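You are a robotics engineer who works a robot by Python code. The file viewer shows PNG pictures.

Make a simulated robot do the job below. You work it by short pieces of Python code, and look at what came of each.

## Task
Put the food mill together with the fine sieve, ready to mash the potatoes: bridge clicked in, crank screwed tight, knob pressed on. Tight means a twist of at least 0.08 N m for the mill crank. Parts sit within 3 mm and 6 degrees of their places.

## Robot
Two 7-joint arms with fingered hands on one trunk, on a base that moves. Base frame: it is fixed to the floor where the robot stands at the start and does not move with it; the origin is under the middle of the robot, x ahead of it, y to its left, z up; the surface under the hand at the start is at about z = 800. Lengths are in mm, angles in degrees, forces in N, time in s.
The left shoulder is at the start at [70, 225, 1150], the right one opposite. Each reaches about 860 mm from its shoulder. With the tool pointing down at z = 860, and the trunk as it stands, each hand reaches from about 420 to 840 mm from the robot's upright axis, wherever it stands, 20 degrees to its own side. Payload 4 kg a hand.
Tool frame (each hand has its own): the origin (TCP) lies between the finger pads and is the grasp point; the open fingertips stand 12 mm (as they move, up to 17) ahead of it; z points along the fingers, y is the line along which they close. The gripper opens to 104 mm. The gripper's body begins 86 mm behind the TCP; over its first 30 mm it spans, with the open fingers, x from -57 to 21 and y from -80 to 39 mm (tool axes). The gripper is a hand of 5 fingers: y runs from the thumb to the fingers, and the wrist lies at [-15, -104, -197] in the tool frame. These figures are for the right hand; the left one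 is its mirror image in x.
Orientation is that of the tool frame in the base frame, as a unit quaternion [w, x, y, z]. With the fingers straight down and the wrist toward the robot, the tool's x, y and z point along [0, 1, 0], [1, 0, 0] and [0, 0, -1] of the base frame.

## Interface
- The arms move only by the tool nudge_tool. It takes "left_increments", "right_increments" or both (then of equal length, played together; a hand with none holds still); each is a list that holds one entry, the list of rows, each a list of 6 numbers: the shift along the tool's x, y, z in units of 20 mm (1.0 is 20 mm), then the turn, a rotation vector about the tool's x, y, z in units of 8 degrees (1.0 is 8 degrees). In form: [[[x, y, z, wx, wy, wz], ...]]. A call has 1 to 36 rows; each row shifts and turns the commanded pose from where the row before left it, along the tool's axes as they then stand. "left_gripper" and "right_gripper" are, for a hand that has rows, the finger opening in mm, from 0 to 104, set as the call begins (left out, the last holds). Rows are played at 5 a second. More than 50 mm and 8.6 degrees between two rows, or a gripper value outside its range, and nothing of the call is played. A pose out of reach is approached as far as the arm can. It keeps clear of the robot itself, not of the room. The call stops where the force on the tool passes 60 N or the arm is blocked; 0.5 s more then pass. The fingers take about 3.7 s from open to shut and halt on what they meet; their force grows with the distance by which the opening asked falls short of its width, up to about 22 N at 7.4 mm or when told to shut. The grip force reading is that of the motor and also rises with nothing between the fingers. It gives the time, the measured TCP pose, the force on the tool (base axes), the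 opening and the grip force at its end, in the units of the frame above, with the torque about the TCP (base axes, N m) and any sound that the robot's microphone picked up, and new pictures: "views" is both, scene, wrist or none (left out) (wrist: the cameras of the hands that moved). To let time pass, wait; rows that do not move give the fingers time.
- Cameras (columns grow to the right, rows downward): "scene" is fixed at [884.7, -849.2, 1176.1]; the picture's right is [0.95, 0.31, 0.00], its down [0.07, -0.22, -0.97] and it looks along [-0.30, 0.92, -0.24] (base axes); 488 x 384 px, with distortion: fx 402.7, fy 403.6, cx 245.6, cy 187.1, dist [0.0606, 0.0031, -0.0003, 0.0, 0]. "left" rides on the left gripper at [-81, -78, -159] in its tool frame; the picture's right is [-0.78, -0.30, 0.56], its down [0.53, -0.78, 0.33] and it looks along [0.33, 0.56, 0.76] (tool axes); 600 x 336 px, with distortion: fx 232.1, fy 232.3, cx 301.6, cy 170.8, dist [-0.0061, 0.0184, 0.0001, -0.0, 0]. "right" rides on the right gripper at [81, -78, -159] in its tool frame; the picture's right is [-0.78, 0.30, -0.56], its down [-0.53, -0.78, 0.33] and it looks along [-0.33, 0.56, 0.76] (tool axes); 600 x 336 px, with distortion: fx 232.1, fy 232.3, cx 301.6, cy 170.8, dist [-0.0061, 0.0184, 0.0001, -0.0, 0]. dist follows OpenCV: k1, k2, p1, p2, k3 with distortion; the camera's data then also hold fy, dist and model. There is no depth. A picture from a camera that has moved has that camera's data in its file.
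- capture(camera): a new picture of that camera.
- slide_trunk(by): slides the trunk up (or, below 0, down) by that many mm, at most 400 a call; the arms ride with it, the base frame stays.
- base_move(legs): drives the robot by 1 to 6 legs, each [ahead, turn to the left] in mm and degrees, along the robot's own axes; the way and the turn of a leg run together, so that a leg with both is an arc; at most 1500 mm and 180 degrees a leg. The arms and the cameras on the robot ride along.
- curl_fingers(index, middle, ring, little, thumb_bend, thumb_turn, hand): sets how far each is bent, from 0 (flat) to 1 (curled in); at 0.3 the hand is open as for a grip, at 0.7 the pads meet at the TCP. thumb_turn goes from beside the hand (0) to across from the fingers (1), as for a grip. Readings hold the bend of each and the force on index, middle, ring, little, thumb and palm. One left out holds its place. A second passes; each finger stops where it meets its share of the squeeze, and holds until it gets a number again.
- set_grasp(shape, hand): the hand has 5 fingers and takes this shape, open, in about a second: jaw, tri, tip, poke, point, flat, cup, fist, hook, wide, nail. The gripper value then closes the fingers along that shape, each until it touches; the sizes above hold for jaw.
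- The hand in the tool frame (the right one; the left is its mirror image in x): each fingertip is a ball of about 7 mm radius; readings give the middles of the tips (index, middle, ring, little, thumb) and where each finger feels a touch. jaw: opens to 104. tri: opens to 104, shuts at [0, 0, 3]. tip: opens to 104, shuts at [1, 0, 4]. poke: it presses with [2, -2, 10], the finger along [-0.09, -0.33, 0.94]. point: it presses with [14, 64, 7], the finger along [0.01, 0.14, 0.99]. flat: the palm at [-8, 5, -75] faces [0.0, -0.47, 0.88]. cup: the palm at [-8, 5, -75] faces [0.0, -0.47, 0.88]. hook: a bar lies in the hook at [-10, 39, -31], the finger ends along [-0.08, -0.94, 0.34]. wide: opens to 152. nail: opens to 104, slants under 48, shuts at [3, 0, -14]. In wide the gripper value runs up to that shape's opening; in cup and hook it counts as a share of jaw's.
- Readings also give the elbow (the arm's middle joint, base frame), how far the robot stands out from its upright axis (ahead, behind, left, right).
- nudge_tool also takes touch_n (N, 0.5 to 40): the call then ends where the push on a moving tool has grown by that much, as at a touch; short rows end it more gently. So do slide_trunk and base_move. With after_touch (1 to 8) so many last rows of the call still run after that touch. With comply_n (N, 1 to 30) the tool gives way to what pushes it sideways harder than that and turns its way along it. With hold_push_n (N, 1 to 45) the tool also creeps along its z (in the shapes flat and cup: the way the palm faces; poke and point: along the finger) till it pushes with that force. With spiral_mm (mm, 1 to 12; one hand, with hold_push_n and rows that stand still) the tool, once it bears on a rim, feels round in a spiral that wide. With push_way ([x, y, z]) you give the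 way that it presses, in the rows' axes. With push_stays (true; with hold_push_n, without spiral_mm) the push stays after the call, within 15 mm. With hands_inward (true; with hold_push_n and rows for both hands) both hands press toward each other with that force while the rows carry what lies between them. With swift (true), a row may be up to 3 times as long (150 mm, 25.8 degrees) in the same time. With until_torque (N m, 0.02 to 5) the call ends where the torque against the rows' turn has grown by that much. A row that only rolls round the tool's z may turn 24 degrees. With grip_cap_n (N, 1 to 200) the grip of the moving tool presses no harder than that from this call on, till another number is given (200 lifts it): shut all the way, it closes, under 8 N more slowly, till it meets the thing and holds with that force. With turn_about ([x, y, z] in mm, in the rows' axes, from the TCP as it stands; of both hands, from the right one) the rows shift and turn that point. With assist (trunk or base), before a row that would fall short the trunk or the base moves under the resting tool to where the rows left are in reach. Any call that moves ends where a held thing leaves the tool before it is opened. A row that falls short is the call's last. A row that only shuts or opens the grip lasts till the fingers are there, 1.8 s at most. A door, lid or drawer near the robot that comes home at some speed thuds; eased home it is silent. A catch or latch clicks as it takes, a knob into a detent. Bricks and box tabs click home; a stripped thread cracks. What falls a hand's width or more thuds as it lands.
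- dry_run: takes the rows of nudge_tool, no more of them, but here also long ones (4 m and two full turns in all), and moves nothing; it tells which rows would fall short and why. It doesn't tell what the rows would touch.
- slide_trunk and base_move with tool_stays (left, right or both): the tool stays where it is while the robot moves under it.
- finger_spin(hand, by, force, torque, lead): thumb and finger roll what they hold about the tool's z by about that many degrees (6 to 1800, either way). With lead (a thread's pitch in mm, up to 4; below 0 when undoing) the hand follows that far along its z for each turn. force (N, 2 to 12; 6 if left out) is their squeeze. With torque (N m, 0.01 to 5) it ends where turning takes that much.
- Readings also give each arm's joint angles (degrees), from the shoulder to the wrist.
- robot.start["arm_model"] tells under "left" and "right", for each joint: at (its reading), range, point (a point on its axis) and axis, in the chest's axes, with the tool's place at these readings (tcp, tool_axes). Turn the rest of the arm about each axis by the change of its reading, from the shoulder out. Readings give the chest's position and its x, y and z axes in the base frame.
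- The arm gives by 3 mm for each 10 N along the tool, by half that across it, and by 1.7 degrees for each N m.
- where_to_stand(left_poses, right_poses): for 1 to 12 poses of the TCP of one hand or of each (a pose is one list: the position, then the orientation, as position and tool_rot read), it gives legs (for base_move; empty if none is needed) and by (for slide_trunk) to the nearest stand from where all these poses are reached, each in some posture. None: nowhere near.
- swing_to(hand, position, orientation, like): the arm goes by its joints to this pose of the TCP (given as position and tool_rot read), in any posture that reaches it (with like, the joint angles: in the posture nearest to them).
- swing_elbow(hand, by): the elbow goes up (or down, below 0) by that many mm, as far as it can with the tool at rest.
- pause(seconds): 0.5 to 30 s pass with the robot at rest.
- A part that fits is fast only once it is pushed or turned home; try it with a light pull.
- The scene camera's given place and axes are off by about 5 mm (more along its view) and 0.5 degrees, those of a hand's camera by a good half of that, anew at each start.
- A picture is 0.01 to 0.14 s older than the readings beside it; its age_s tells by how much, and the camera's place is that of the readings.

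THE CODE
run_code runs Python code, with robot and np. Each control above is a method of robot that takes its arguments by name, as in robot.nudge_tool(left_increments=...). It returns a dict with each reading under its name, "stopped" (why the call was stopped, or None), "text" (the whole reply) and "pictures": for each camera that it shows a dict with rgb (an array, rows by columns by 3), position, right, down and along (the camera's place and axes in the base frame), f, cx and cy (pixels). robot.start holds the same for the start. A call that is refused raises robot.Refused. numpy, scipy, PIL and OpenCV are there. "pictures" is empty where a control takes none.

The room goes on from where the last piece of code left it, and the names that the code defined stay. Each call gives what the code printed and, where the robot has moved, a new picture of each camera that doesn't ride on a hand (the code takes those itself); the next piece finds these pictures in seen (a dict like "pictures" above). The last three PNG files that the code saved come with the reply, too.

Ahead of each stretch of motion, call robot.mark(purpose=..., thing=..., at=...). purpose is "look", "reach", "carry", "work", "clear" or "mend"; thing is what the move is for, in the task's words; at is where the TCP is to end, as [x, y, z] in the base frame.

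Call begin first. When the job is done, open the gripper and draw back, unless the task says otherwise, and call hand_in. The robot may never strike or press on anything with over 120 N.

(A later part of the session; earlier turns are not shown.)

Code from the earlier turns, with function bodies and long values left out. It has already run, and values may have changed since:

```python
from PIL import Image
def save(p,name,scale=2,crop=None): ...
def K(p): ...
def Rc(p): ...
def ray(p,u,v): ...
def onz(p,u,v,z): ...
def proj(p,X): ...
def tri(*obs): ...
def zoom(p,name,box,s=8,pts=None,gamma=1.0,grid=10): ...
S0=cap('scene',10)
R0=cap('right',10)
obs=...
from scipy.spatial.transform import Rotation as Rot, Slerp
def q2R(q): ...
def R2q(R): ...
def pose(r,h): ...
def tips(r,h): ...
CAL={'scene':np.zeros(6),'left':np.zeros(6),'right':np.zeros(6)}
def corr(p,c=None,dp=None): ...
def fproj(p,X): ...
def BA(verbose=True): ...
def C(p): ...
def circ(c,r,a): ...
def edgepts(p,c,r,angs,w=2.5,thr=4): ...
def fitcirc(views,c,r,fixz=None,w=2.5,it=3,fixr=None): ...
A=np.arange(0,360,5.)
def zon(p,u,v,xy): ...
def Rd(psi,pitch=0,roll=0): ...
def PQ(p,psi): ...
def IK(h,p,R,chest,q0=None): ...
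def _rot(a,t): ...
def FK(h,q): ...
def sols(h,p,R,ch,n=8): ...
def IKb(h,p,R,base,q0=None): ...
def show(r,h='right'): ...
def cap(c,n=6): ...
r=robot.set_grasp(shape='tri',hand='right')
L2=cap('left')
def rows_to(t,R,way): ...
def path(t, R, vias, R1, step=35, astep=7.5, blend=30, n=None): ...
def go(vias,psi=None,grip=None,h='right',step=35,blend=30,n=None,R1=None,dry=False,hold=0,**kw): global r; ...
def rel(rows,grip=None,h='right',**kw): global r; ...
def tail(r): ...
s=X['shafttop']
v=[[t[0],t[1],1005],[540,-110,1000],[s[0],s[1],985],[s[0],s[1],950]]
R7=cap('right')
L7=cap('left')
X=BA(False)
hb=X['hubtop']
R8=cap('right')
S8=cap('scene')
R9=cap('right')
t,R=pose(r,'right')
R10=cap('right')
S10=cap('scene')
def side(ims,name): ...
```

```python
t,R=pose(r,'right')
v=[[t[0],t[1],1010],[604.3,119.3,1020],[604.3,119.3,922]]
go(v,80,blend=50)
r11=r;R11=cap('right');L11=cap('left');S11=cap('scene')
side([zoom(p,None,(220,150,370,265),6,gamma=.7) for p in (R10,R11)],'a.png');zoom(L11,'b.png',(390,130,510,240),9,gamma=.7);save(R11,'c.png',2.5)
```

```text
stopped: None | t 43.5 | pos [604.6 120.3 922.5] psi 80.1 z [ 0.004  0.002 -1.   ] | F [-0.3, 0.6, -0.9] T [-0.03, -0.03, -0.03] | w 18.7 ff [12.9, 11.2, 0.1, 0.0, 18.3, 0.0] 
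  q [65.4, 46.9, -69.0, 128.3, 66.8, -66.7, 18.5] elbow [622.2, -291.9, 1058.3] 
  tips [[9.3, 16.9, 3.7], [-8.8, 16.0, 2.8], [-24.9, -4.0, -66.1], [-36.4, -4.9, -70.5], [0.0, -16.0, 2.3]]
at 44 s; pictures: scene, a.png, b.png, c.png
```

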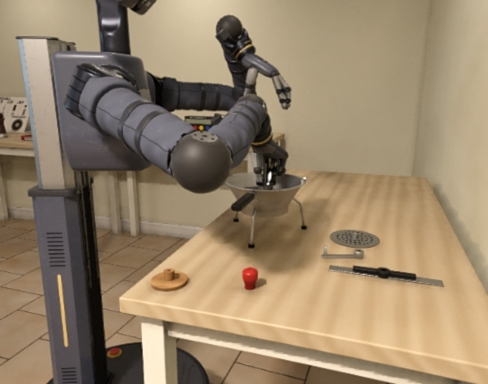

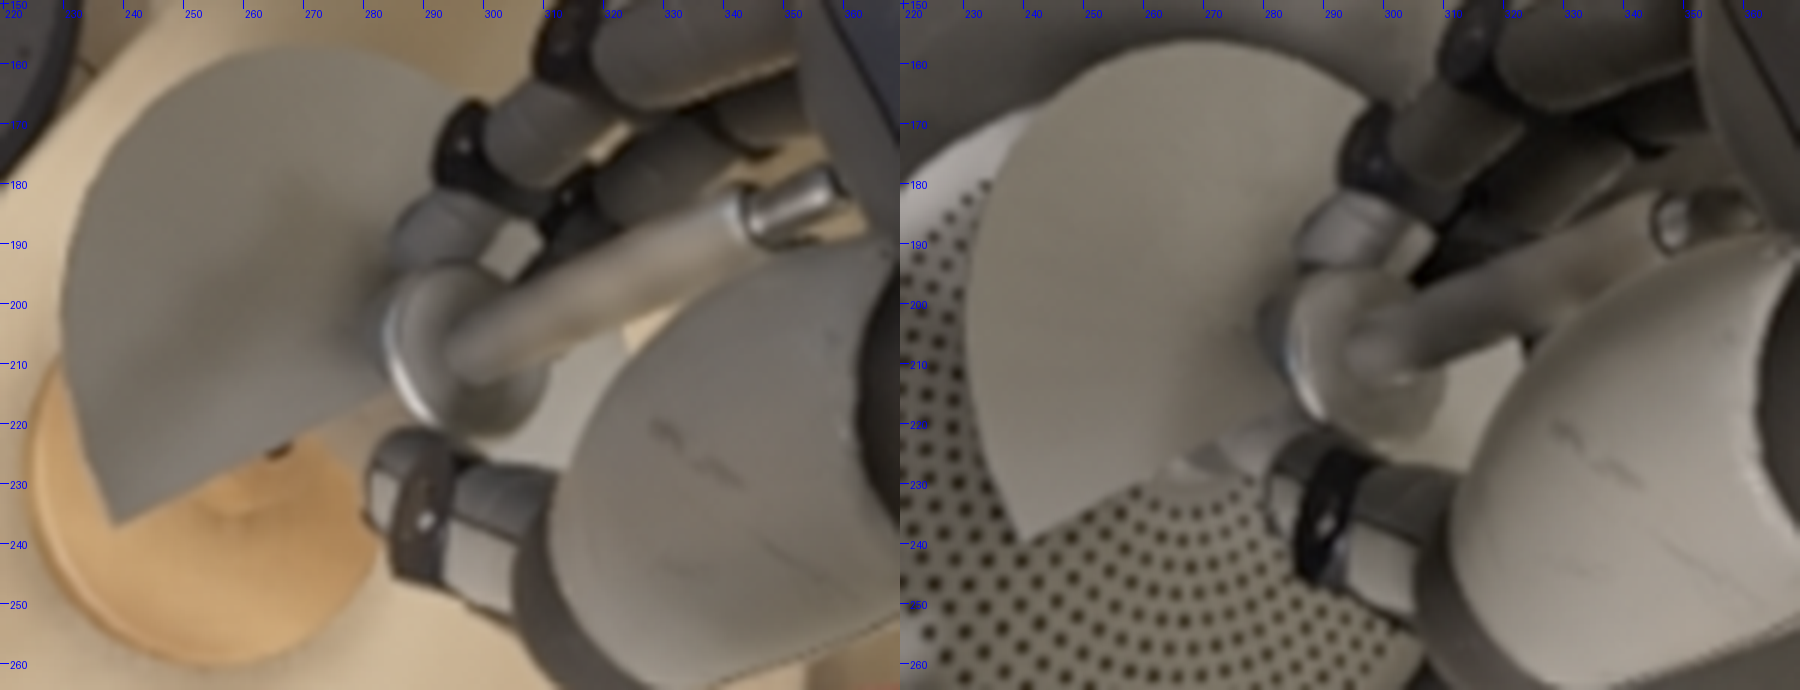

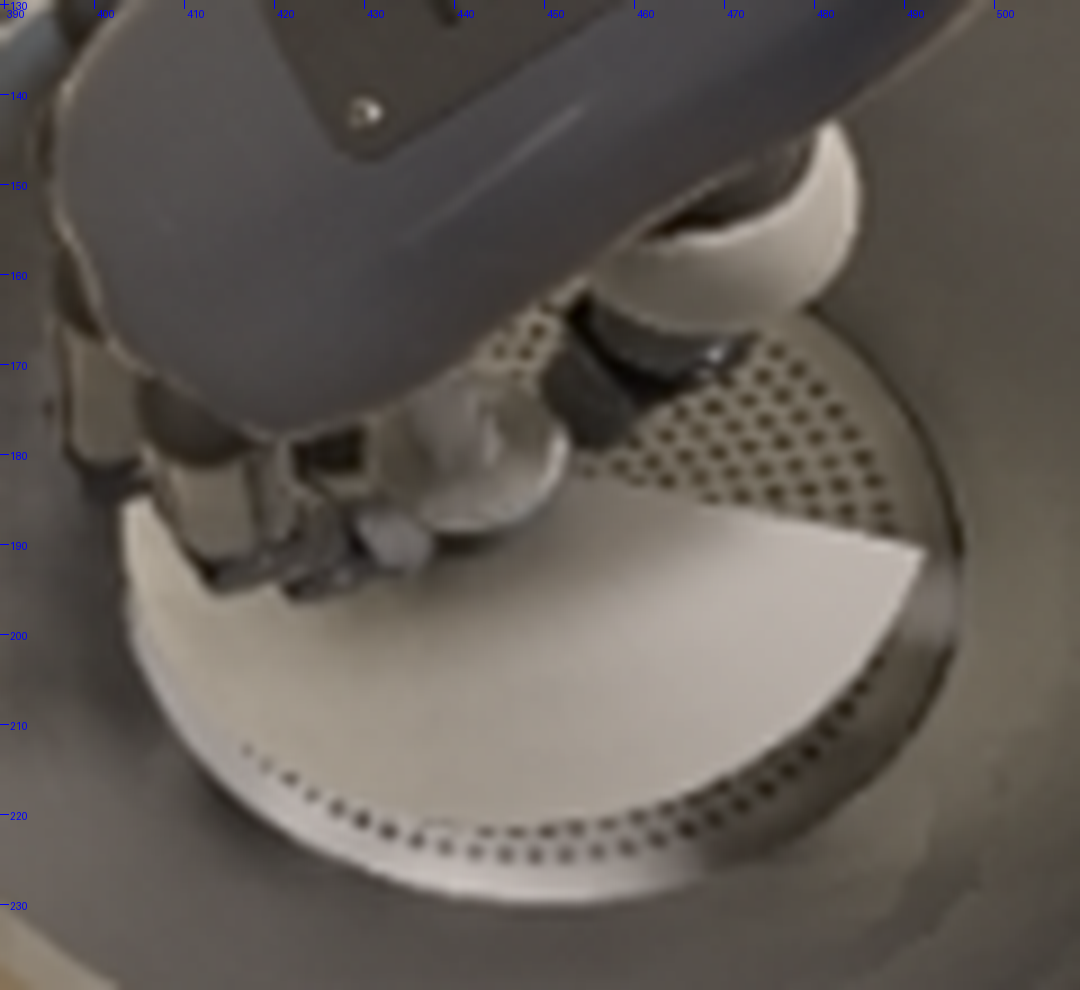

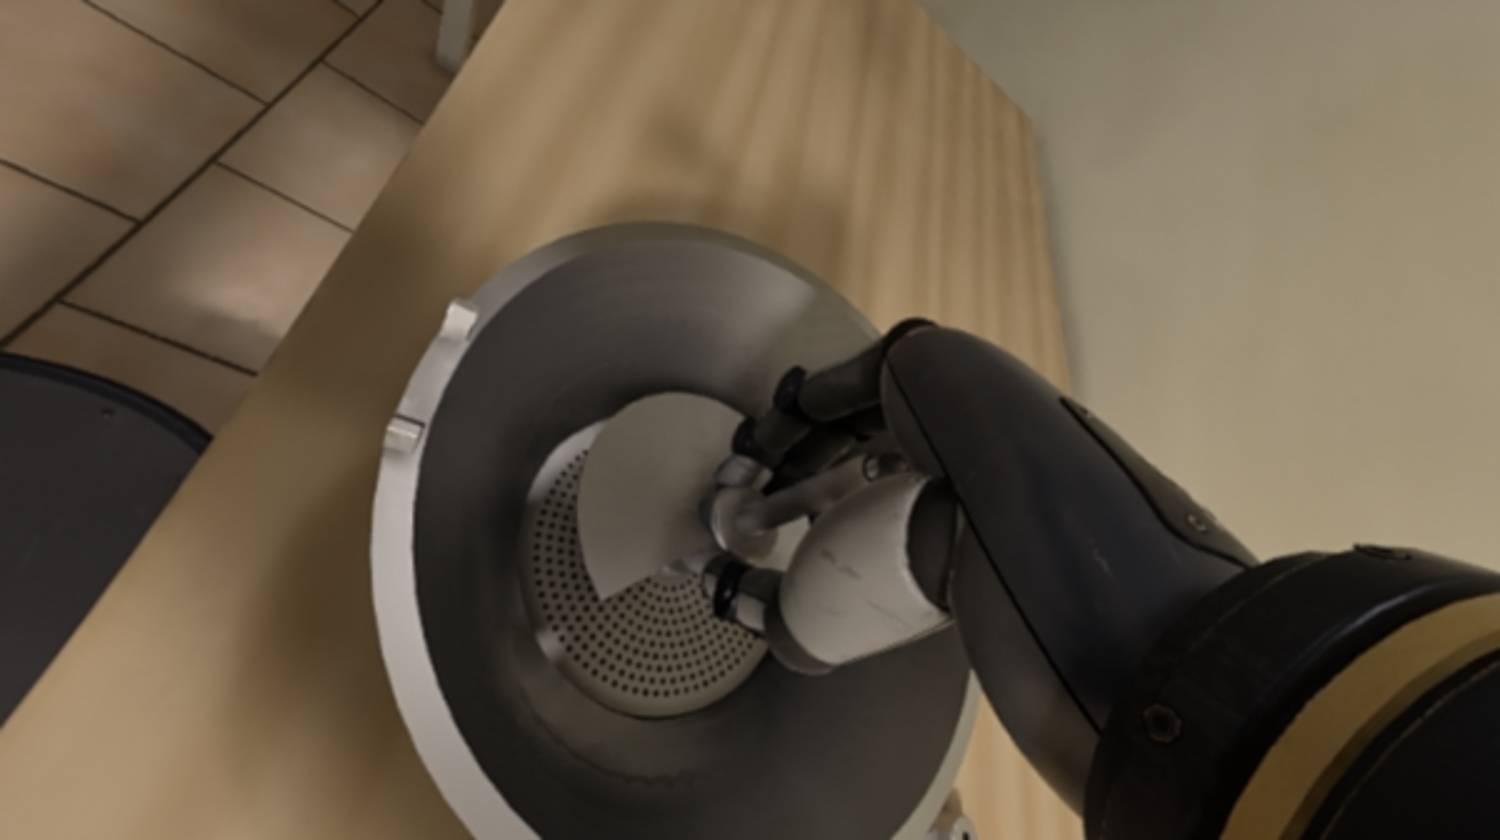

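```python
def LF(p):
    q=dict(p)
    for k in ('position','right','down','along'): q[k]=L2[k]
    q.pop('dp',None); return q
def rimL(p,a=np.arange(60,250,4.)): return fitcirc([(LF(p),a)],[603,119.6,938.3],98.2,fixz=938.3,fixr=98.2)[0][:2]
print('rim',rimL(L7),rimL(L11))
print('boss',fitcirc([(LF(L7),A)],[603,119.6,877.5],10,fixz=877.5,w=1.5),onz(C(LF(L7)),444,188.5,877.5))
print('hub',fitcirc([(LF(L11),np.arange(140,260,4.))],[603,119.6,925.5],12.5,fixz=925.5,w=1.5,fixr=12.5),onz(C(LF(L11)),441.4,179.8,925.5))
print('R rim',fitcirc([(R11,np.arange(70,235,4.))],[605,120,939.5],98.2,fixr=98.2,w=4))
t,R=pose(r,'right')
for nm,u,z in (('hub',(297.3,208.3),925.5),('shoulder',(348,186.3),982.5),('top',(360.5,183.5),994.5)): print(nm,onz(C(R11),*u,z).round(1))
for nm,u,z in (('hub',(297,207.8),851.3),('shoulder',(343.7,186.6),908.3),('top',(357.5,182),920)): print('stand',nm,onz(C(R9),*u,z).round(1))
print('R sieve',fitcirc([(R11,np.arange(170,290,4.))],[605,120,865.5],60.5,fixz=865.5,fixr=60.5))
```

```text
rim [603.14 119.62] [603.11 119.54]
boss (array([602.93, 120.06, 877.5 ,  10.19]), 0.24, 64) [602.56073258 120.1187807  877.5       ]
hub (array([601.24, 119.8 , 925.5 ,  12.5 ]), 0.2, 30) [600.91727353 120.08281039 925.5       ]
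R rim (array([605.05, 120.74, 940.94,  98.2 ]), 0.16, 39)
hub [602.7 121.4 925.5]
shoulder [604.1 124.3 982.5]
top [602.8 121.9 994.5]
stand hub [ 509.2 -211.9  851.3]
stand shoulder [ 507.3 -211.8  908.3]
stand top [ 507.7 -212.4  920. ]
R sieve (array([605.88, 122.46, 865.5 ,  60.5 ]), 0.25, 30)
at 44 s; pictures: none, as the robot has not moved
```

```python
t,R=pose(r,'right')
Rn=Rot.from_rotvec([.015,-.03,0]).as_matrix()@R
w=path(t,R,[[t[0]+2,t[1]+.2,916]],Rn,n=3);w+=path(w[-1][0],Rn,[[t[0]+2,t[1]+.2,895]],Rn,n=10)
r=robot.nudge_tool(right_increments=[rows_to(t,R,w)],touch_n=3.5);show(r);tail(r)
R12=cap('right');L12=cap('left')
side([zoom(p,None,(220,150,370,265),6,gamma=.7) for p in (R11,R12)],'a.png');zoom(L12,'b.png',(390,130,510,240),9,gamma=.7)
```

```text
stopped: stopped in row 13 (right hand): the force on the tool changed by as much as was asked; the commanded pose now lies on the row's line, as far along as the tool got | t 46.5 | pos [606.8 119.1 899.7] psi 79.9 z [ 0.032  0.017 -0.999] | F [-0.7, -0.4, -1.4] T [-0.02, 0.03, 0.01] | w 19.5 ff [13.5, 10.7, 0.0, 0.0, 19.0, 0.0] 
  q [62.9, 47.9, -71.5, 128.5, 61.4, -63.1, 18.7] elbow [614.3, -297.4, 1052.2] 
  tips [[9.3, 16.9, 3.7], [-9.5, 15.3, 2.8], [-24.9, -4.0, -66.1], [-36.4, -4.9, -70.5], [1.3, -16.1, 2.8]]
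["right joints allow a turn about the tool's z of: [130.0, -140.0]", "stopped in row 13 (right hand): the force on the tool changed by as much as was asked; the commanded pose now lies on the row's line, as far along as the tool got"] None
at 47 s; pictures: scene, a.png, b.png
```

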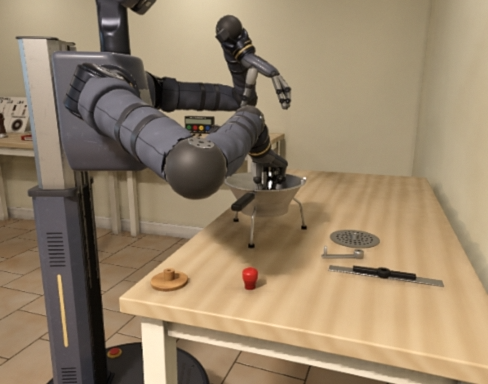

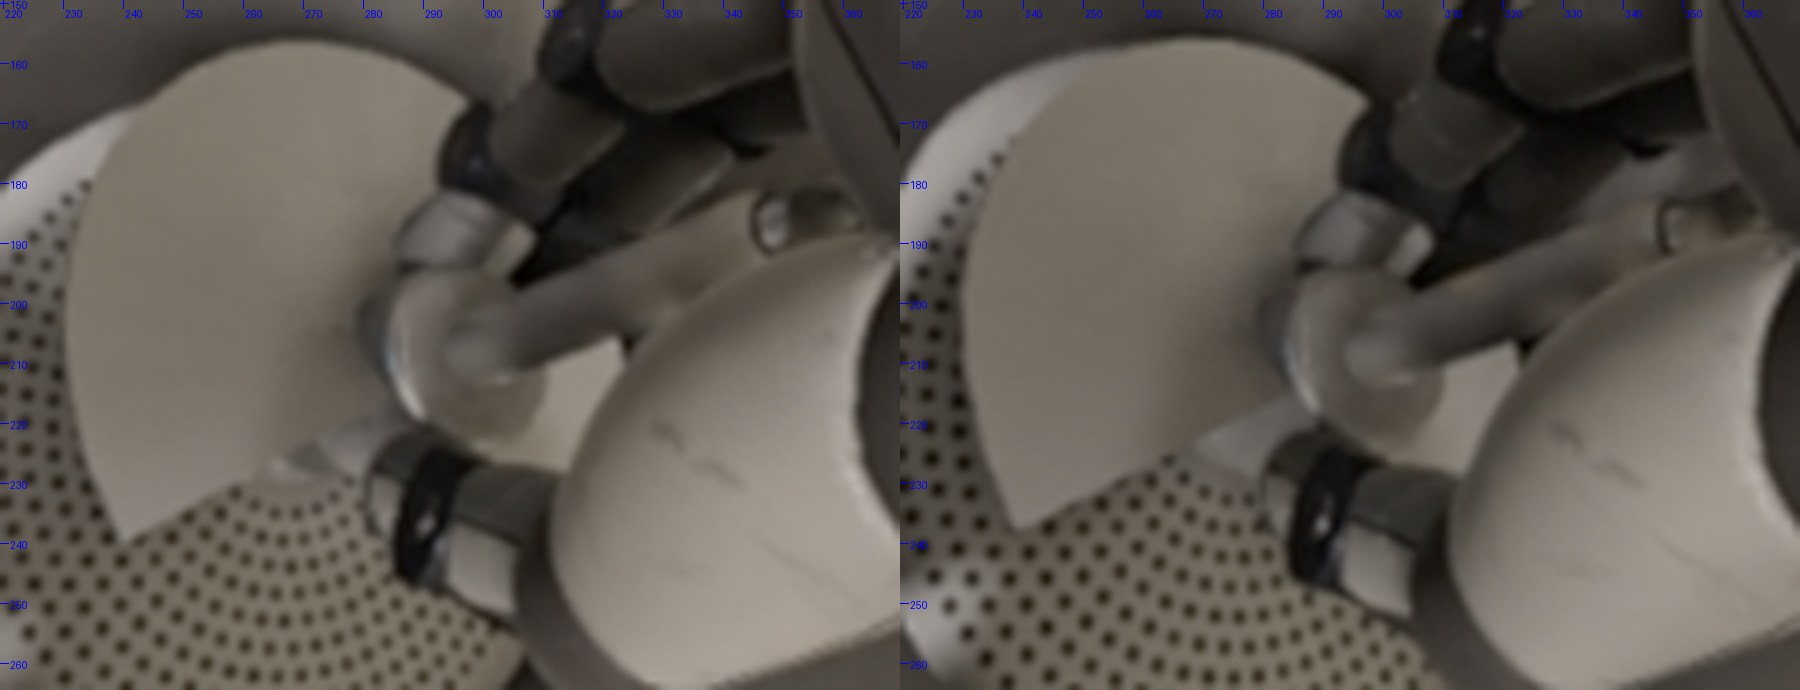

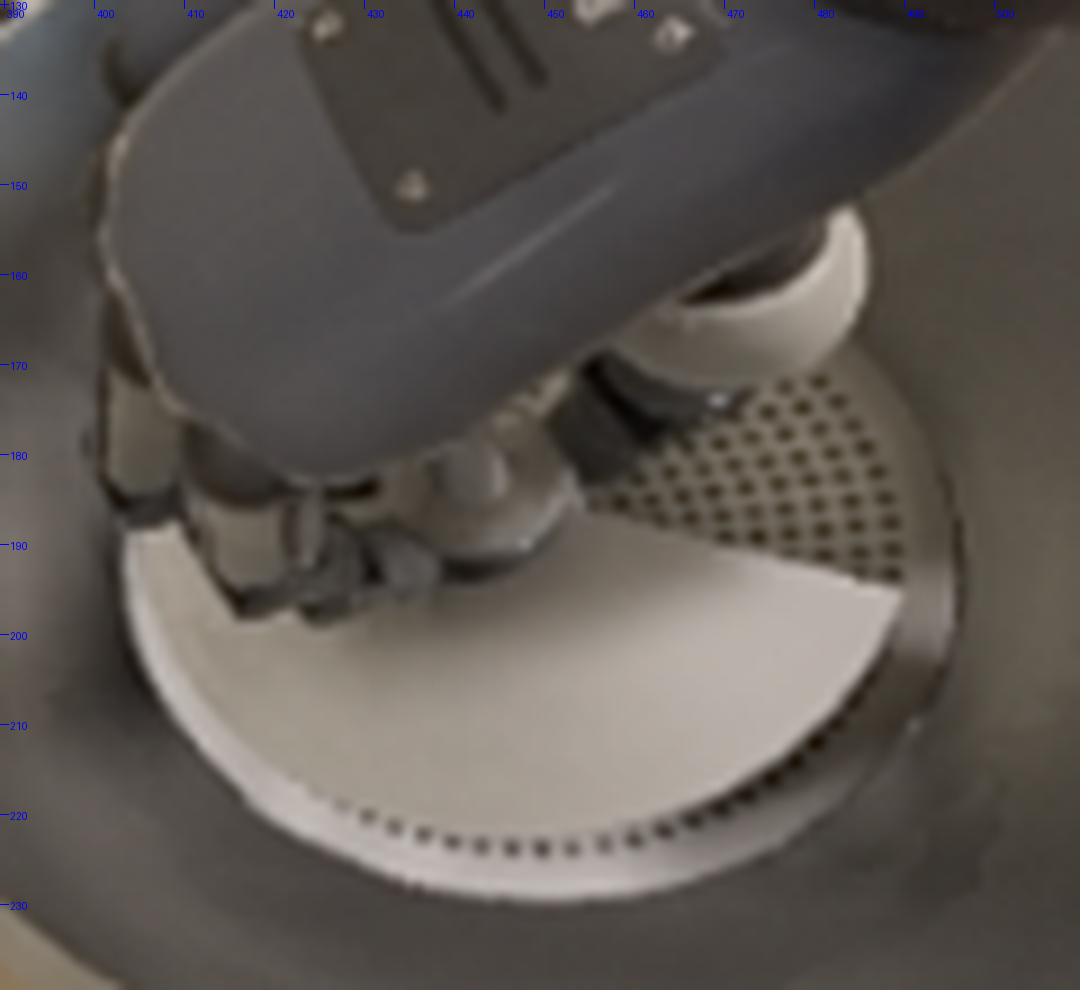

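```python
robot.mark(purpose='clear',thing='mill rotor (blade with shaft)',at=[605,120,1020])
rel([[0,0,.6],[0,0,0],[0,0,0],[0,0,0]],grip=44)
b=X['bridge']
robot.mark(purpose='reach',thing='bridge',at=[b[0],b[1],813])
t,R=pose(r,'right')
v=[[t[0]-1,t[1],1040],[b[0]-60,b[1]+30,960],[b[0],b[1]-1,880],[b[0],b[1]-1,832]]
go(v,91.5,blend=40,dry=True)
go(v,91.5,blend=40)
r13=r;R13=cap('right');L13=cap('left');S13=cap('scene')
zoom(R13,'a.png',(130,110,400,310),5,proj(C(R13),[X[k] for k in ('bridge','b_n-','b_n+')]),gamma=.7);zoom(L13,'b.png',(350,90,570,285),6);zoom(S13,'c.png',(210,150,320,260),8)
```

```text
stopped: None | t 48.3 | pos [607.3 119.4 898.9] psi 79.9 z [ 0.034  0.017 -0.999] | F [0.3, 0.6, -0.6] T [-0.01, 0.02, -0.03] | w 44.7 ff [0.0, 0.1, 0.0, 0.1, 0.1, 0.1] 
  q [62.7, 47.9, -71.5, 128.6, 61.1, -63.0, 18.7] elbow [616.9, -295.9, 1053.7] 
  tips [[8.1, 29.5, 3.9], [-9.3, 29.4, 3.6], [-24.5, -7.7, -56.1], [-37.3, -8.0, -63.4], [-0.4, -29.8, 2.8]]
20 every row is in reach
right fingertips at the last pose, as now bent (base frame): [[895.0, -15.0, 829.0], [912.0, -14.0, 829.0], [928.0, -50.0, 889.0], [940.0, -51.0, 896.0], [904.0, -74.0, 830.0]]
stopped: None | t 52.9 | pos [904.6 -42.3 834.2] psi 91.3 z [ 0.004  0.    -1.   ] | F [0.4, -0.3, -0.3] T [-0.03, -0.02, 0.03] | w 44.7 ff [0.0, 0.1, 0.0, 0.1, 0.0, 0.0] 
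  q [64.6, 40.5, -58.5, 49.2, 101.4, -74.6, -72.7] elbow [630.3, -253.7, 1049.8] 
  tips [[8.1, 29.5, 3.9], [-9.3, 29.4, 3.6], [-24.5, -7.7, -56.1], [-36.2, -7.9, -62.0], [1.2, -29.3, 3.0]]
at 53 s; pictures: scene, a.png, b.png, c.png
```

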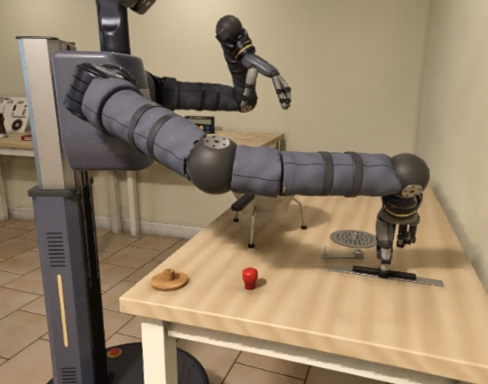

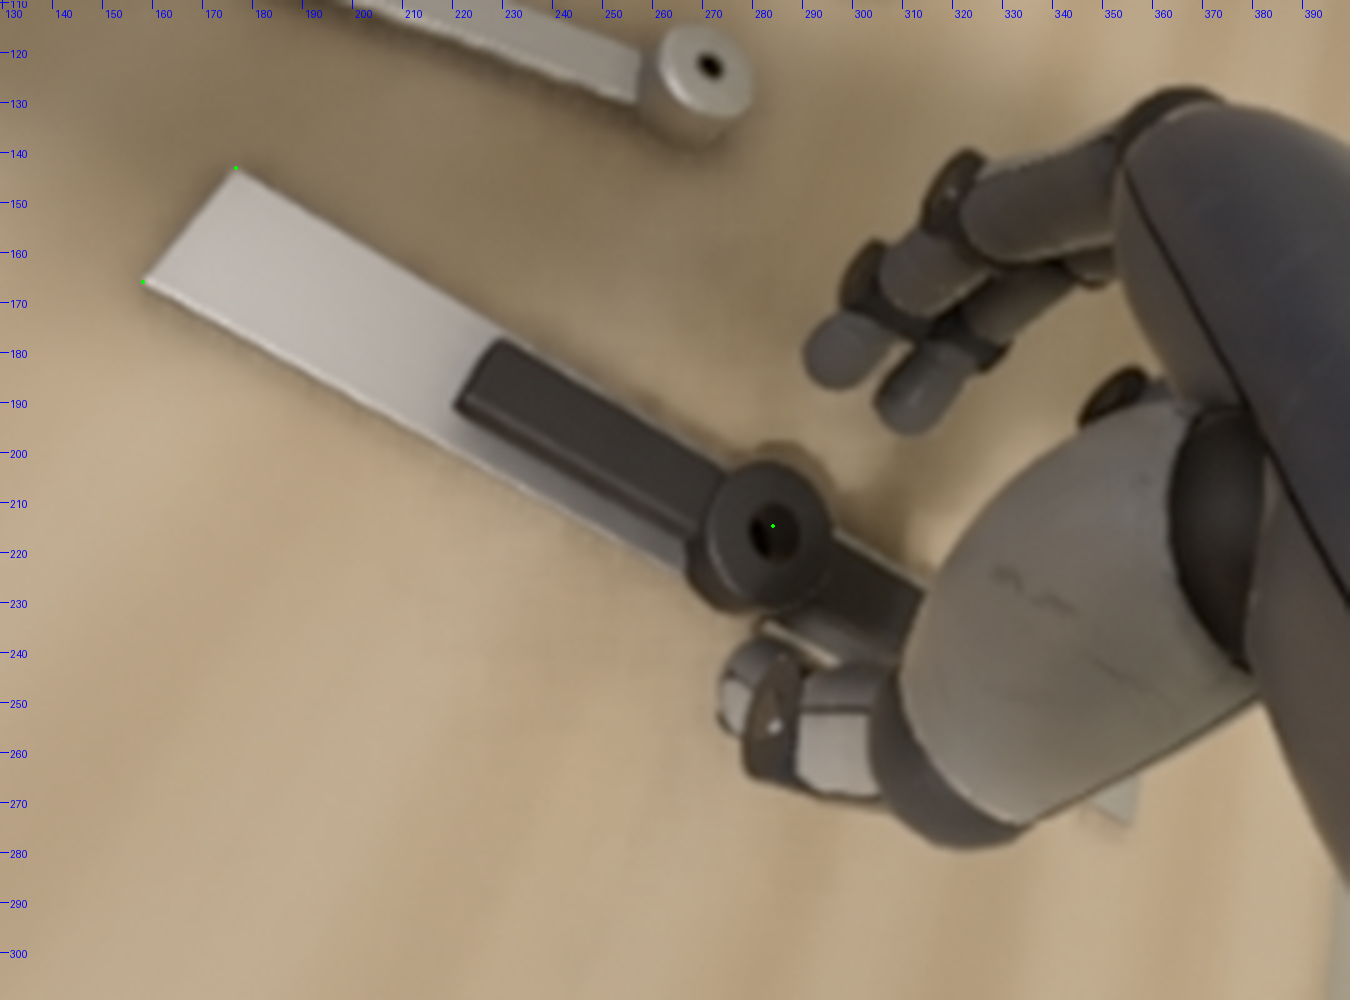

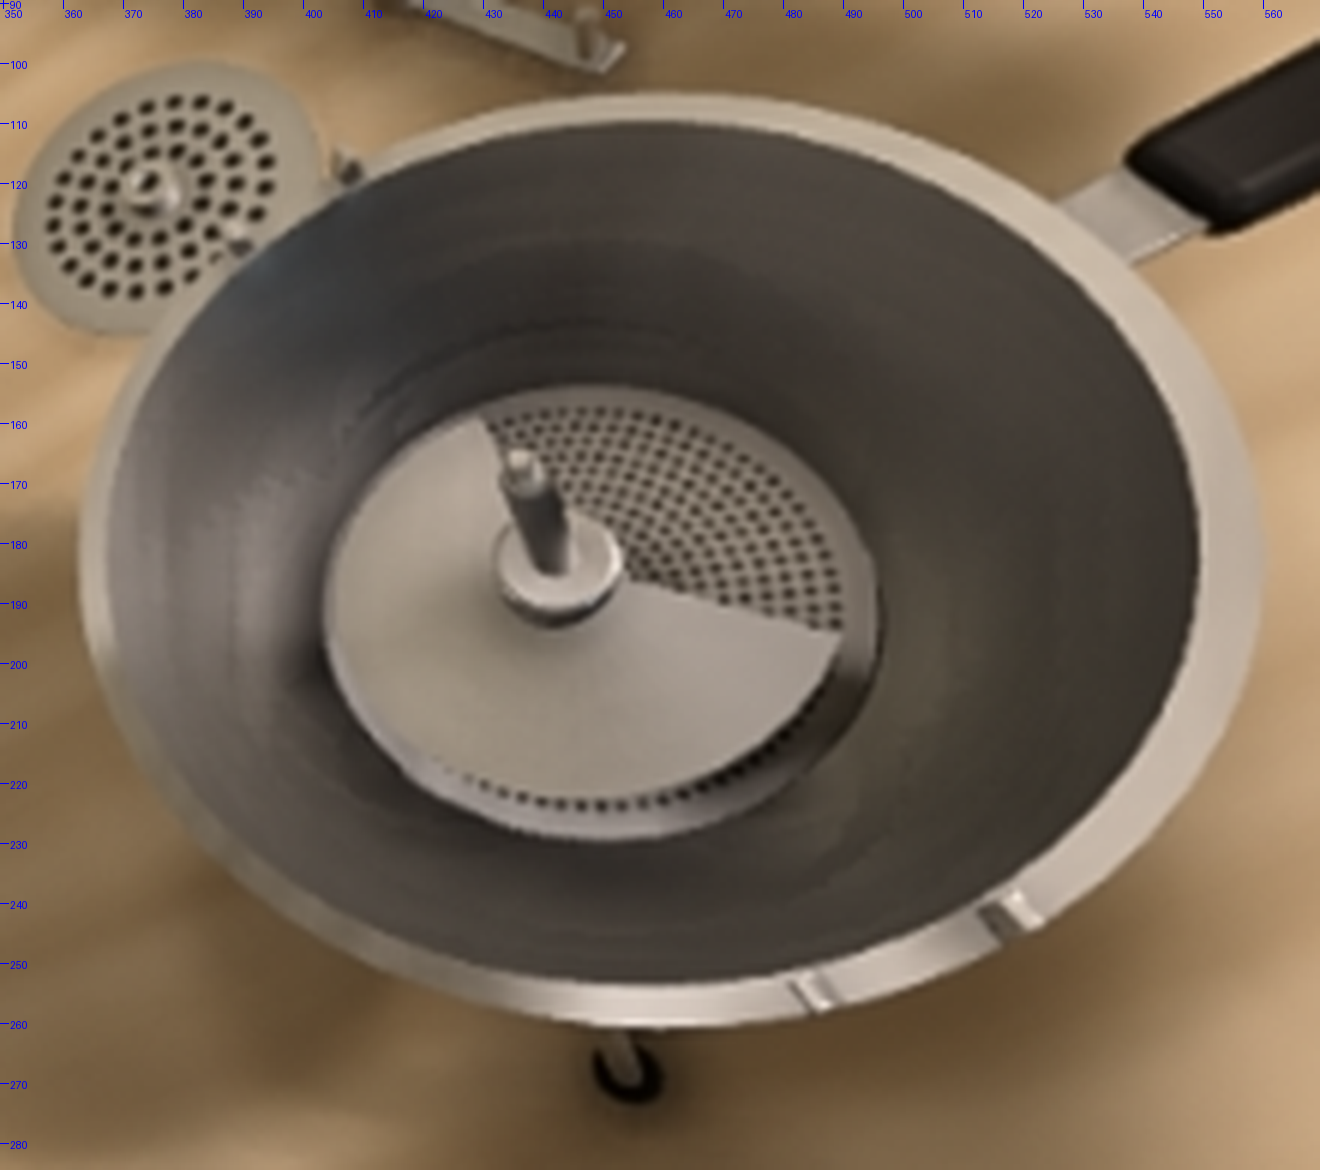

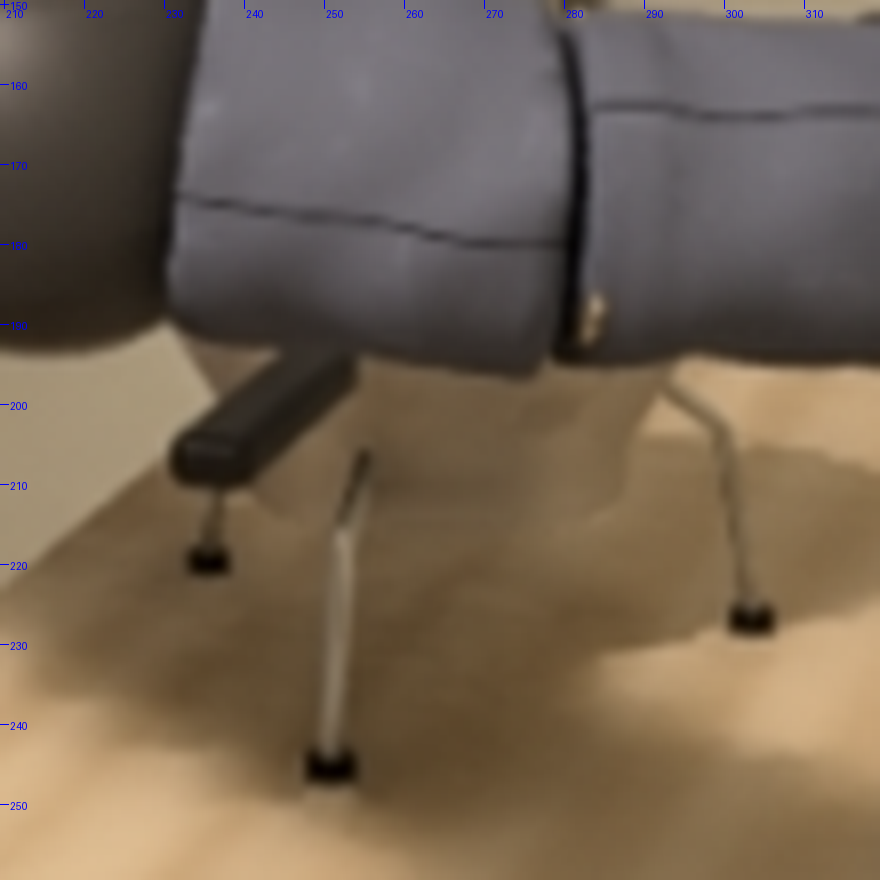

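```python
print('rim',rimL(L13),'hub',fitcirc([(LF(L13),A)],[603,119.6,903],12.5,fixz=903,w=1.2),'top',onz(C(LF(L13)),436,166.3,971.5))
print('bridge',onz(C(R13),284.3,215.7,813.1),'crank',onz(C(R13),271.6,122.8,816))
t,R=pose(r,'right')
go([[904.1,-44.2,825],[904.1,-44.2,812.5]],91.5,n=6,touch_n=2.5)
rel([[0,0,0]]*5,grip=14);tail(r)
r14=r;R14=cap('right');zoom(R14,'a.png',(130,110,400,310),5,gamma=.7)
```

```text
rim [603.3  119.57] hub (array([603.4 , 119.05, 903.  ,  12.4 ]), 0.19, 61) top [603.97858948 119.94686433 971.5       ]
bridge [904.7315099  -43.34885527 813.1       ] crank [852.22537866  34.00385492 816.        ]
stopped: None | t 54.4 | pos [903.9 -45.7 811.6] psi 91.6 z [ 0.  0. -1.] | F [-0.2, -0.4, 0.1] T [0.07, 0.0, 0.02] | w 45.0 ff [0.6, 0.0, 0.1, 0.1, 0.0, 0.0] 
  q [63.1, 39.2, -58.1, 46.3, 101.4, -73.9, -75.6] elbow [630.9, -251.5, 1041.7] 
  tips [[8.1, 29.5, 3.9], [-9.3, 29.4, 3.6], [-24.5, -7.7, -56.1], [-36.2, -7.9, -62.0], [1.2, -29.3, 3.0]]
stopped: None | t 56.4 | pos [903.9 -45.7 811.7] psi 91.6 z [ 0.  0. -1.] | F [0.4, -0.4, 1.4] T [0.04, 0.01, -0.02] | w 19.9 ff [5.7, 6.5, 0.0, 0.1, 10.4, 0.1] 
  q [63.1, 39.2, -58.1, 46.4, 101.4, -73.9, -75.5] elbow [630.9, -251.5, 1041.7] 
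  tips [[8.8, 15.4, 4.2], [-8.8, 15.5, 3.8], [-24.7, -5.6, -65.2], [-37.4, -6.0, -70.3], [0.2, -17.6, 2.3]]
["right joints allow a turn about the tool's z of: [200.0, -20.0]"] [0.07, 0.29, 0.75]
at 56 s; pictures: scene, a.png
```

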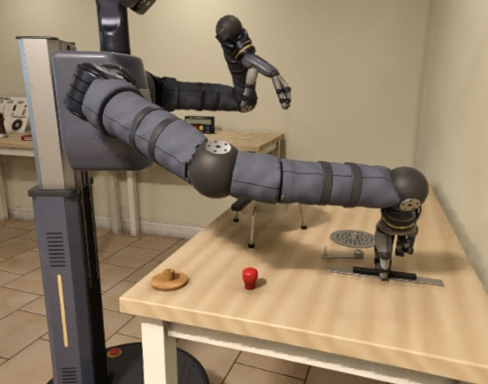

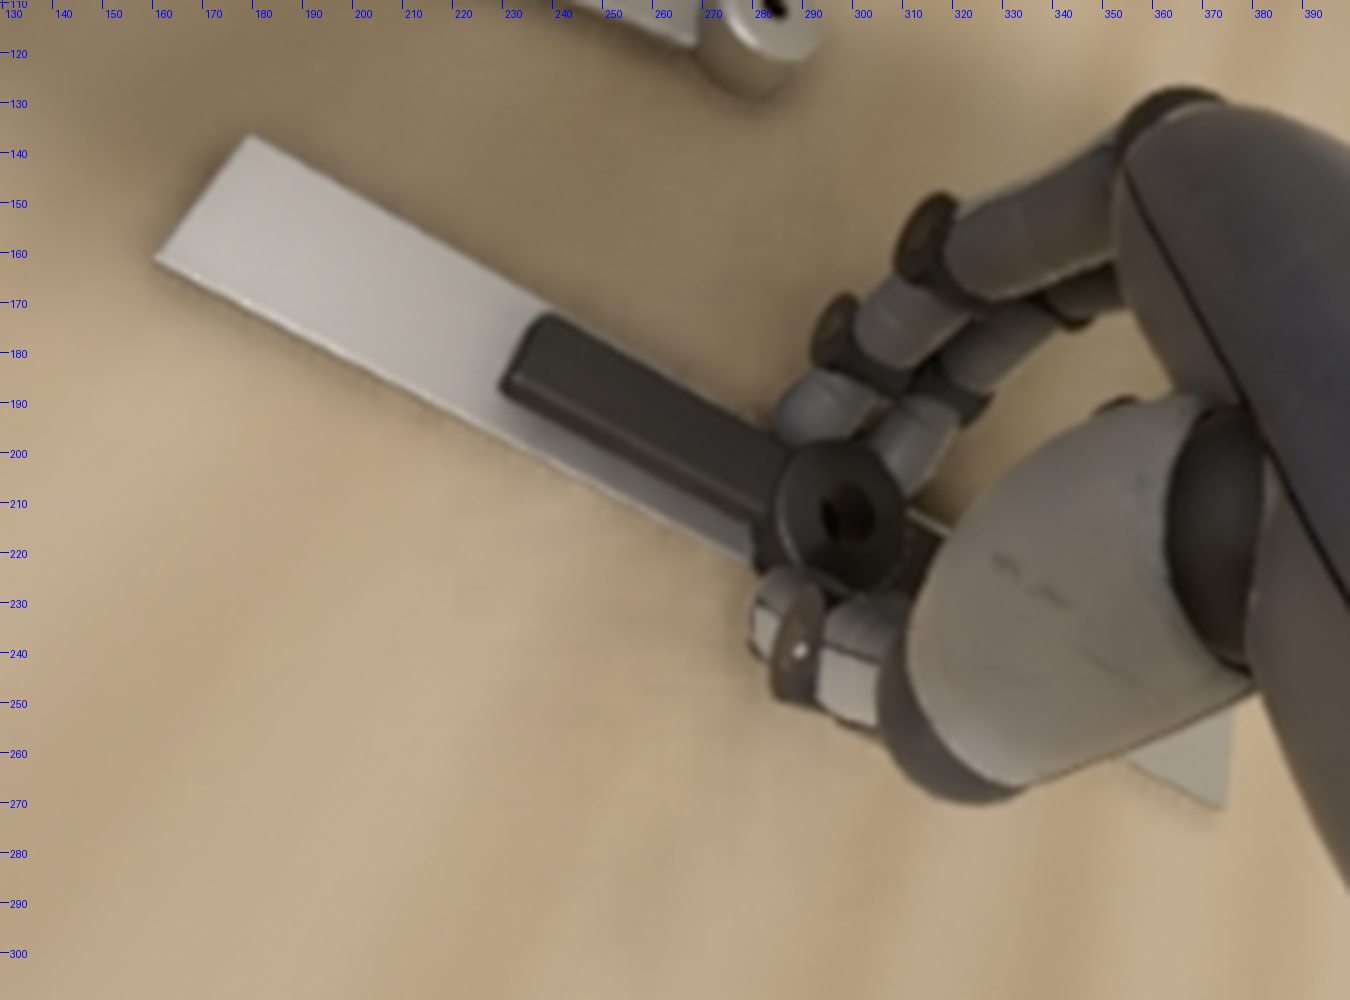

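```python
robot.mark(purpose='carry',thing='bridge',at=[605,119.5,951])
t,R=pose(r,'right')
v=[[t[0],t[1],900],[810,10,1020],[605,119.5,1025],[605,119.5,993]]
go(v,91,blend=45,grip=12)
r15=r;R15=cap('right');L15=cap('left');S15=cap('scene')
zoom(R15,'a.png',(130,90,400,310),5,gamma=.7);zoom(L15,'b.png',(350,90,570,285),6,gamma=.8);zoom(S15,'c.png',(210,130,320,220),9,gamma=.8)
```

```text
stopped: None | t 60.4 | pos [605.  120.2 992.4] psi 91.1 z [-0.006 -0.004 -1.   ] | F [0.5, -0.4, -0.8] T [0.01, -0.04, -0.04] | w 19.0 ff [9.6, 9.3, 0.0, 0.1, 17.4, 0.0] 
  q [74.5, 45.5, -64.4, 124.0, 85.9, -71.4, 5.3] elbow [634.5, -277.6, 1093.5] 
  tips [[8.8, 15.4, 4.2], [-8.2, 15.9, 3.1], [-24.5, -4.8, -65.5], [-38.0, -5.6, -70.1], [0.2, -17.6, 2.3]]
at 60 s; pictures: scene, a.png, b.png, c.png
```

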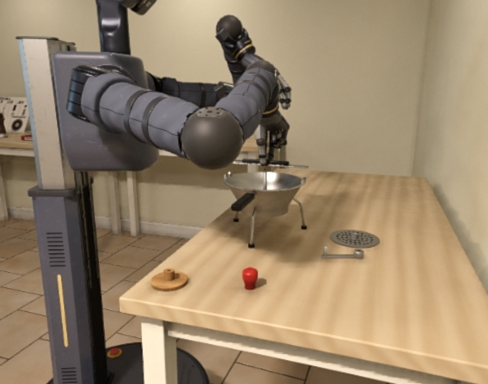

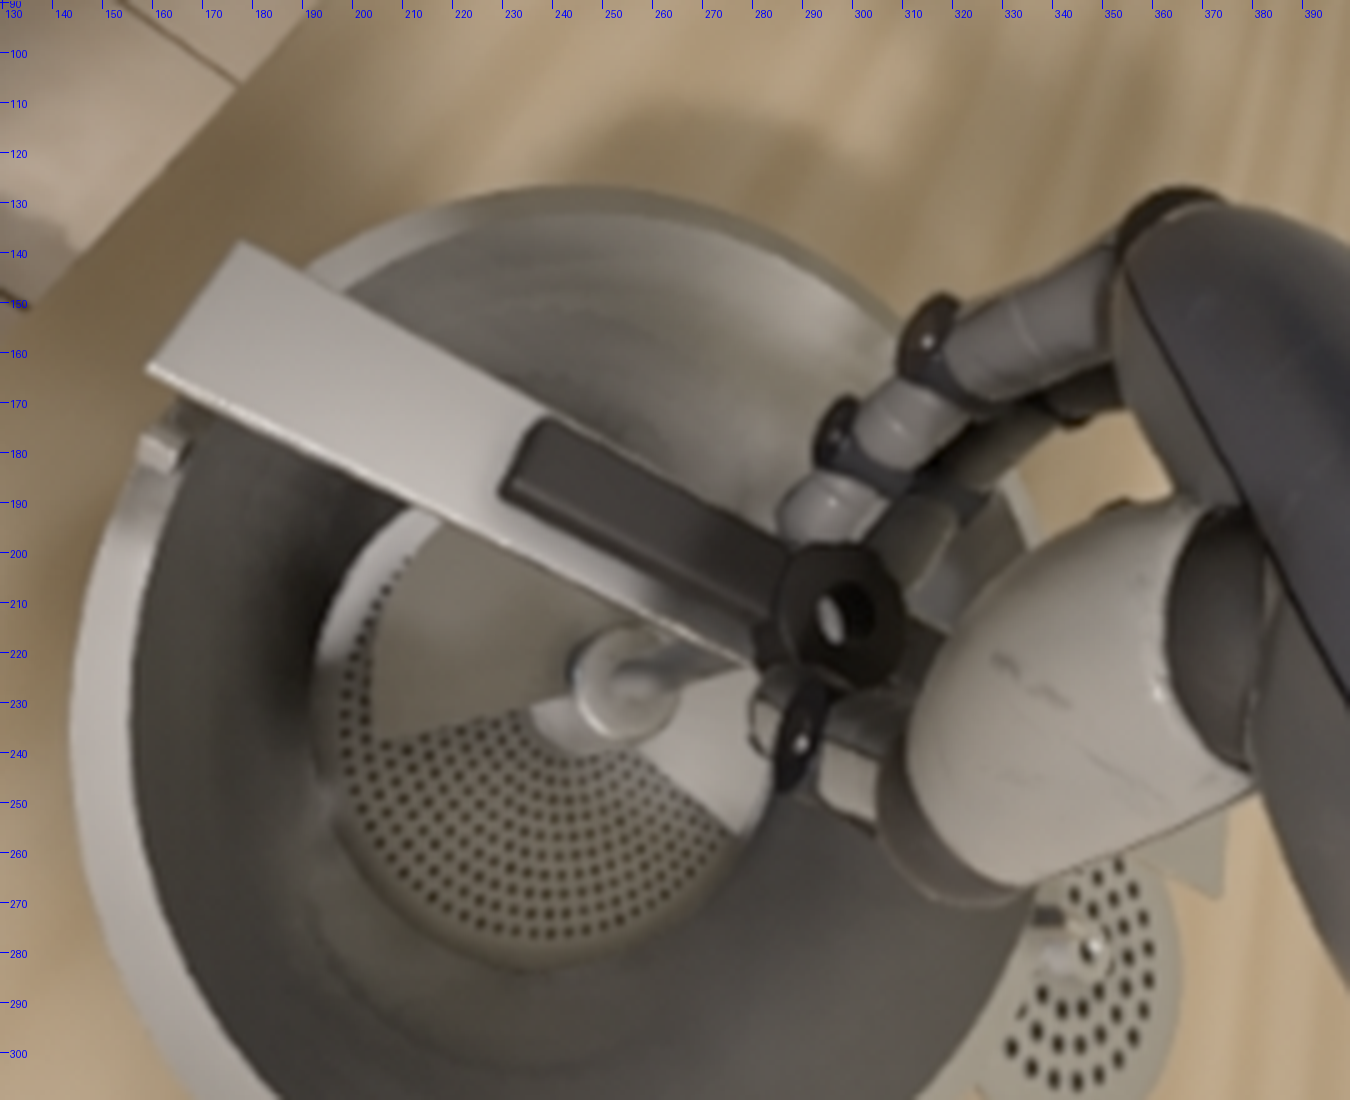

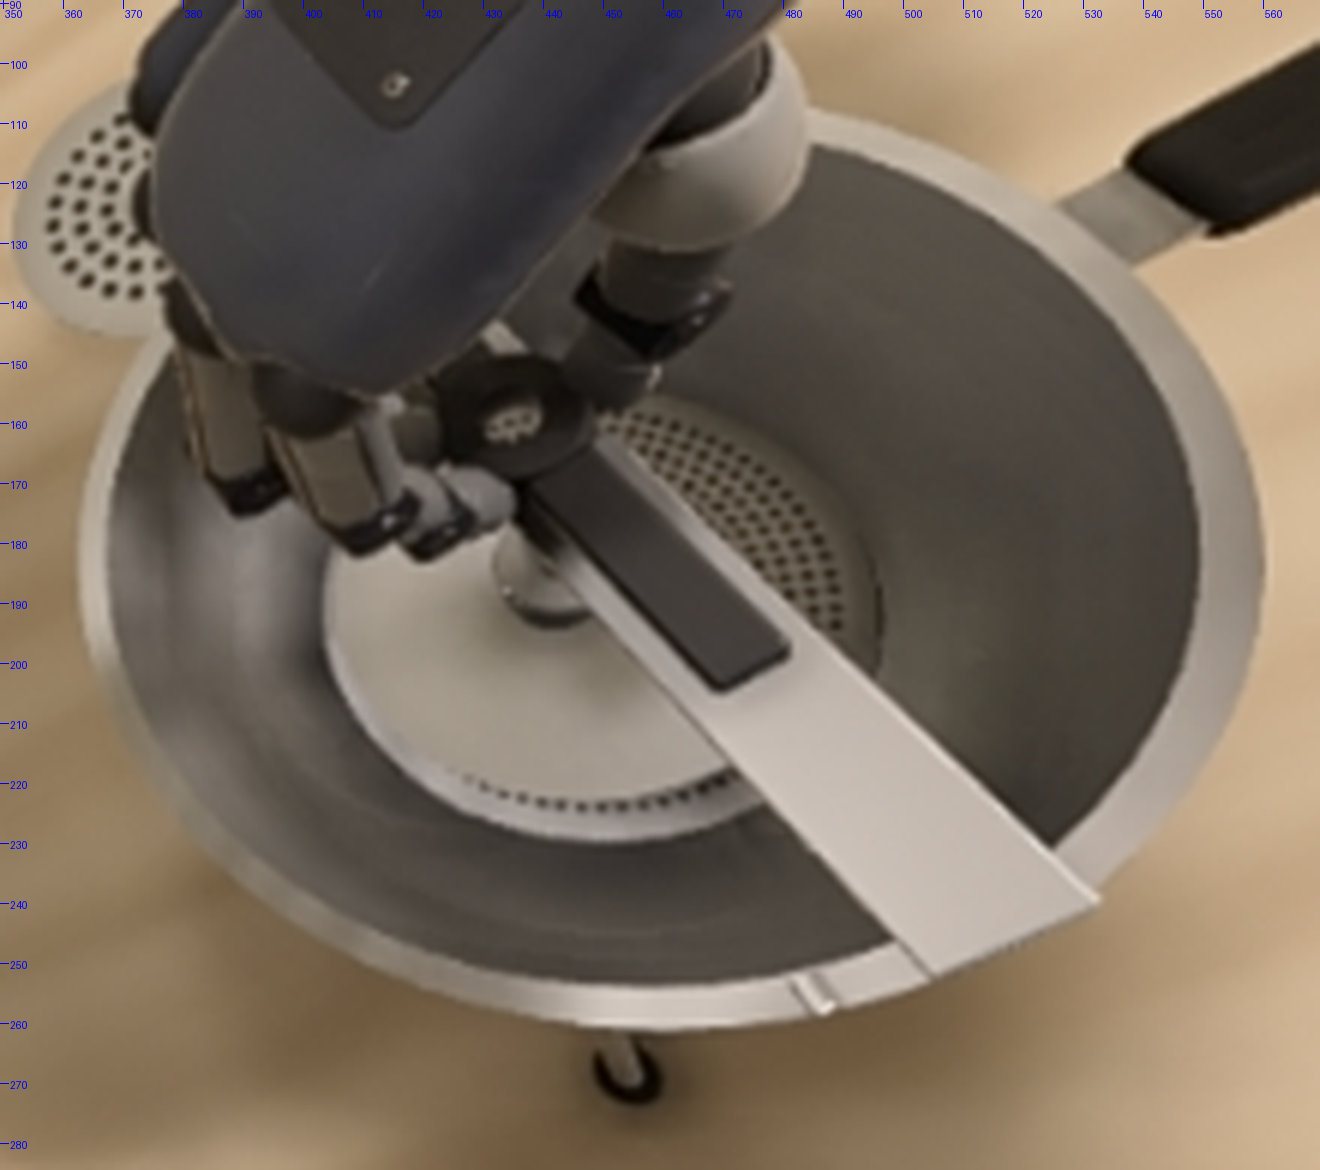

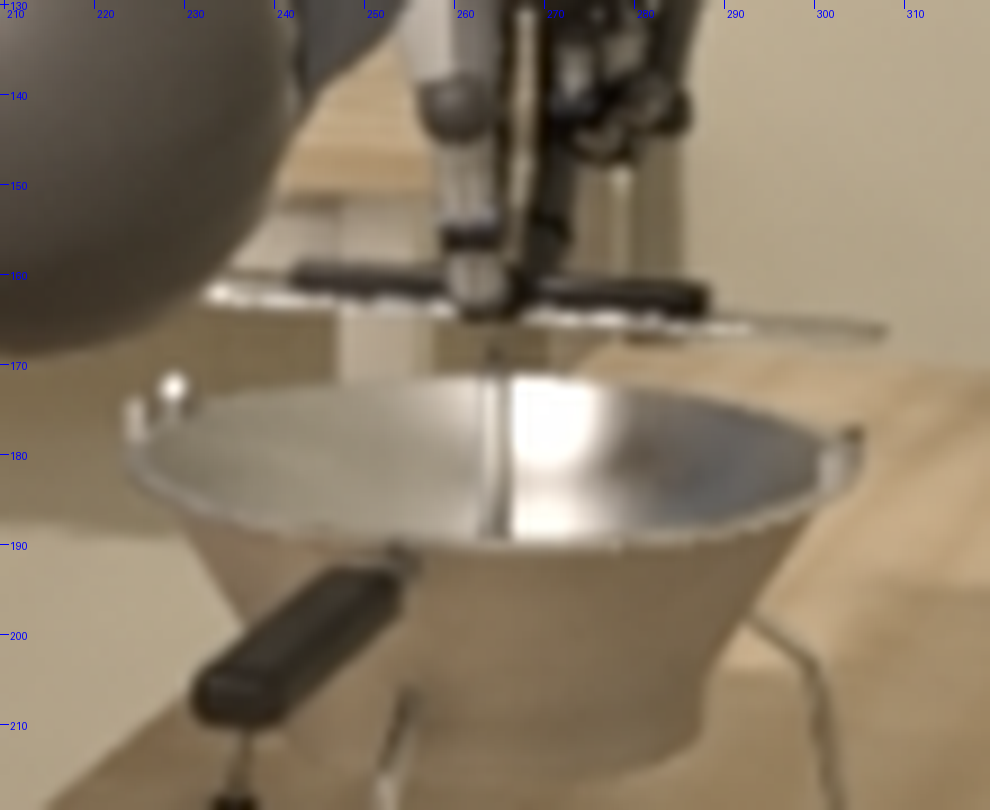

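```python
Lc=C(LF(L15))
print('hole L',onz(Lc,434.8,159.7,988),'boss',fitcirc([(LF(L15),A)],[603,119.6,993.8],13,fixz=993.8,w=1.2))
print('R rim',fitcirc([(R15,np.r_[70:165:4,185:260:4.])],[605,120,939.5],98.2,fixr=98.2,w=4))
print('R hub',onz(C(R15),254.7,226.3,903+1.5),'hole',onz(C(R15),298.8,212,993.8))
for nm,ul,ur in (('n+',(505,252.7),(177.8,137.2)),('n-',(533.3,239.3),(158.6,163))):
    print(nm,tri((Lc,*ul),(C(R15),*ur)),onz(Lc,*ul,982).round(1),onz(C(R15),*ur,982).round(1))
print('f-',onz(C(R15),374,269.5,982).round(1),tri((C(R15),374,269.5),(C(S15),307.5,167)))
print('table', [onz(C(R14),*u,801.5).round(1) for u in ((179.6,136),(160.2,161),(374.5,271.5))])
print('lugs L',[onz(Lc,*u,949.5).round(1) for u in ((486,254.5),(520.5,240.5),(388.5,127.7),(406.3,115))])
print('lugs R',[onz(C(R15),*u,951).round(1) for u in ((161.5,178.7),(339.5,272.5))])
side([zoom(L13,None,(475,230,530,265),14),zoom(L13,None,(378,108,418,143),14)],'a.png')
```

```text
hole L [605.46287989 118.39203107 988.        ] boss (array([604.41, 118.85, 993.8 ,  12.83]), 0.36, 58)
R rim (array([605.67, 121.26, 939.77,  98.2 ]), 0.13, 42)
R hub [605.61402396 119.53263978 904.5       ] hole [607.13954644 119.07815482 993.8       ]
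n+ (array([497.988608  , 122.28588378, 984.77033434]), [1.4768446407862192, 1.476844640786145]) [496.6 121.5 982. ] [499.  124.1 982. ]
n- (array([500.03059088,  98.38166422, 985.87350161]), [1.2095684912180409, 1.2095684912178772]) [499.   97.2 982. ] [500.6 100.1 982. ]
f- [715.5 115.3 982. ] (array([716.6498769 , 115.7865102 , 980.83717409]), [0.0860455086356128, 0.08604550863525397])
table [array([797.3, -40.4, 801.5]), array([798.8, -64.1, 801.5]), array([1014.2,  -50.1,  801.5])]
lugs L [array([501.6, 133.2, 949.5]), array([502.7, 100.1, 949.5]), array([703.2, 136.2, 949.5]), array([704.7, 105.6, 949.5])]
lugs R [array([504.8, 101.4, 951. ]), array([699. , 105.6, 951. ])]
at 60 s; pictures: a.png
```

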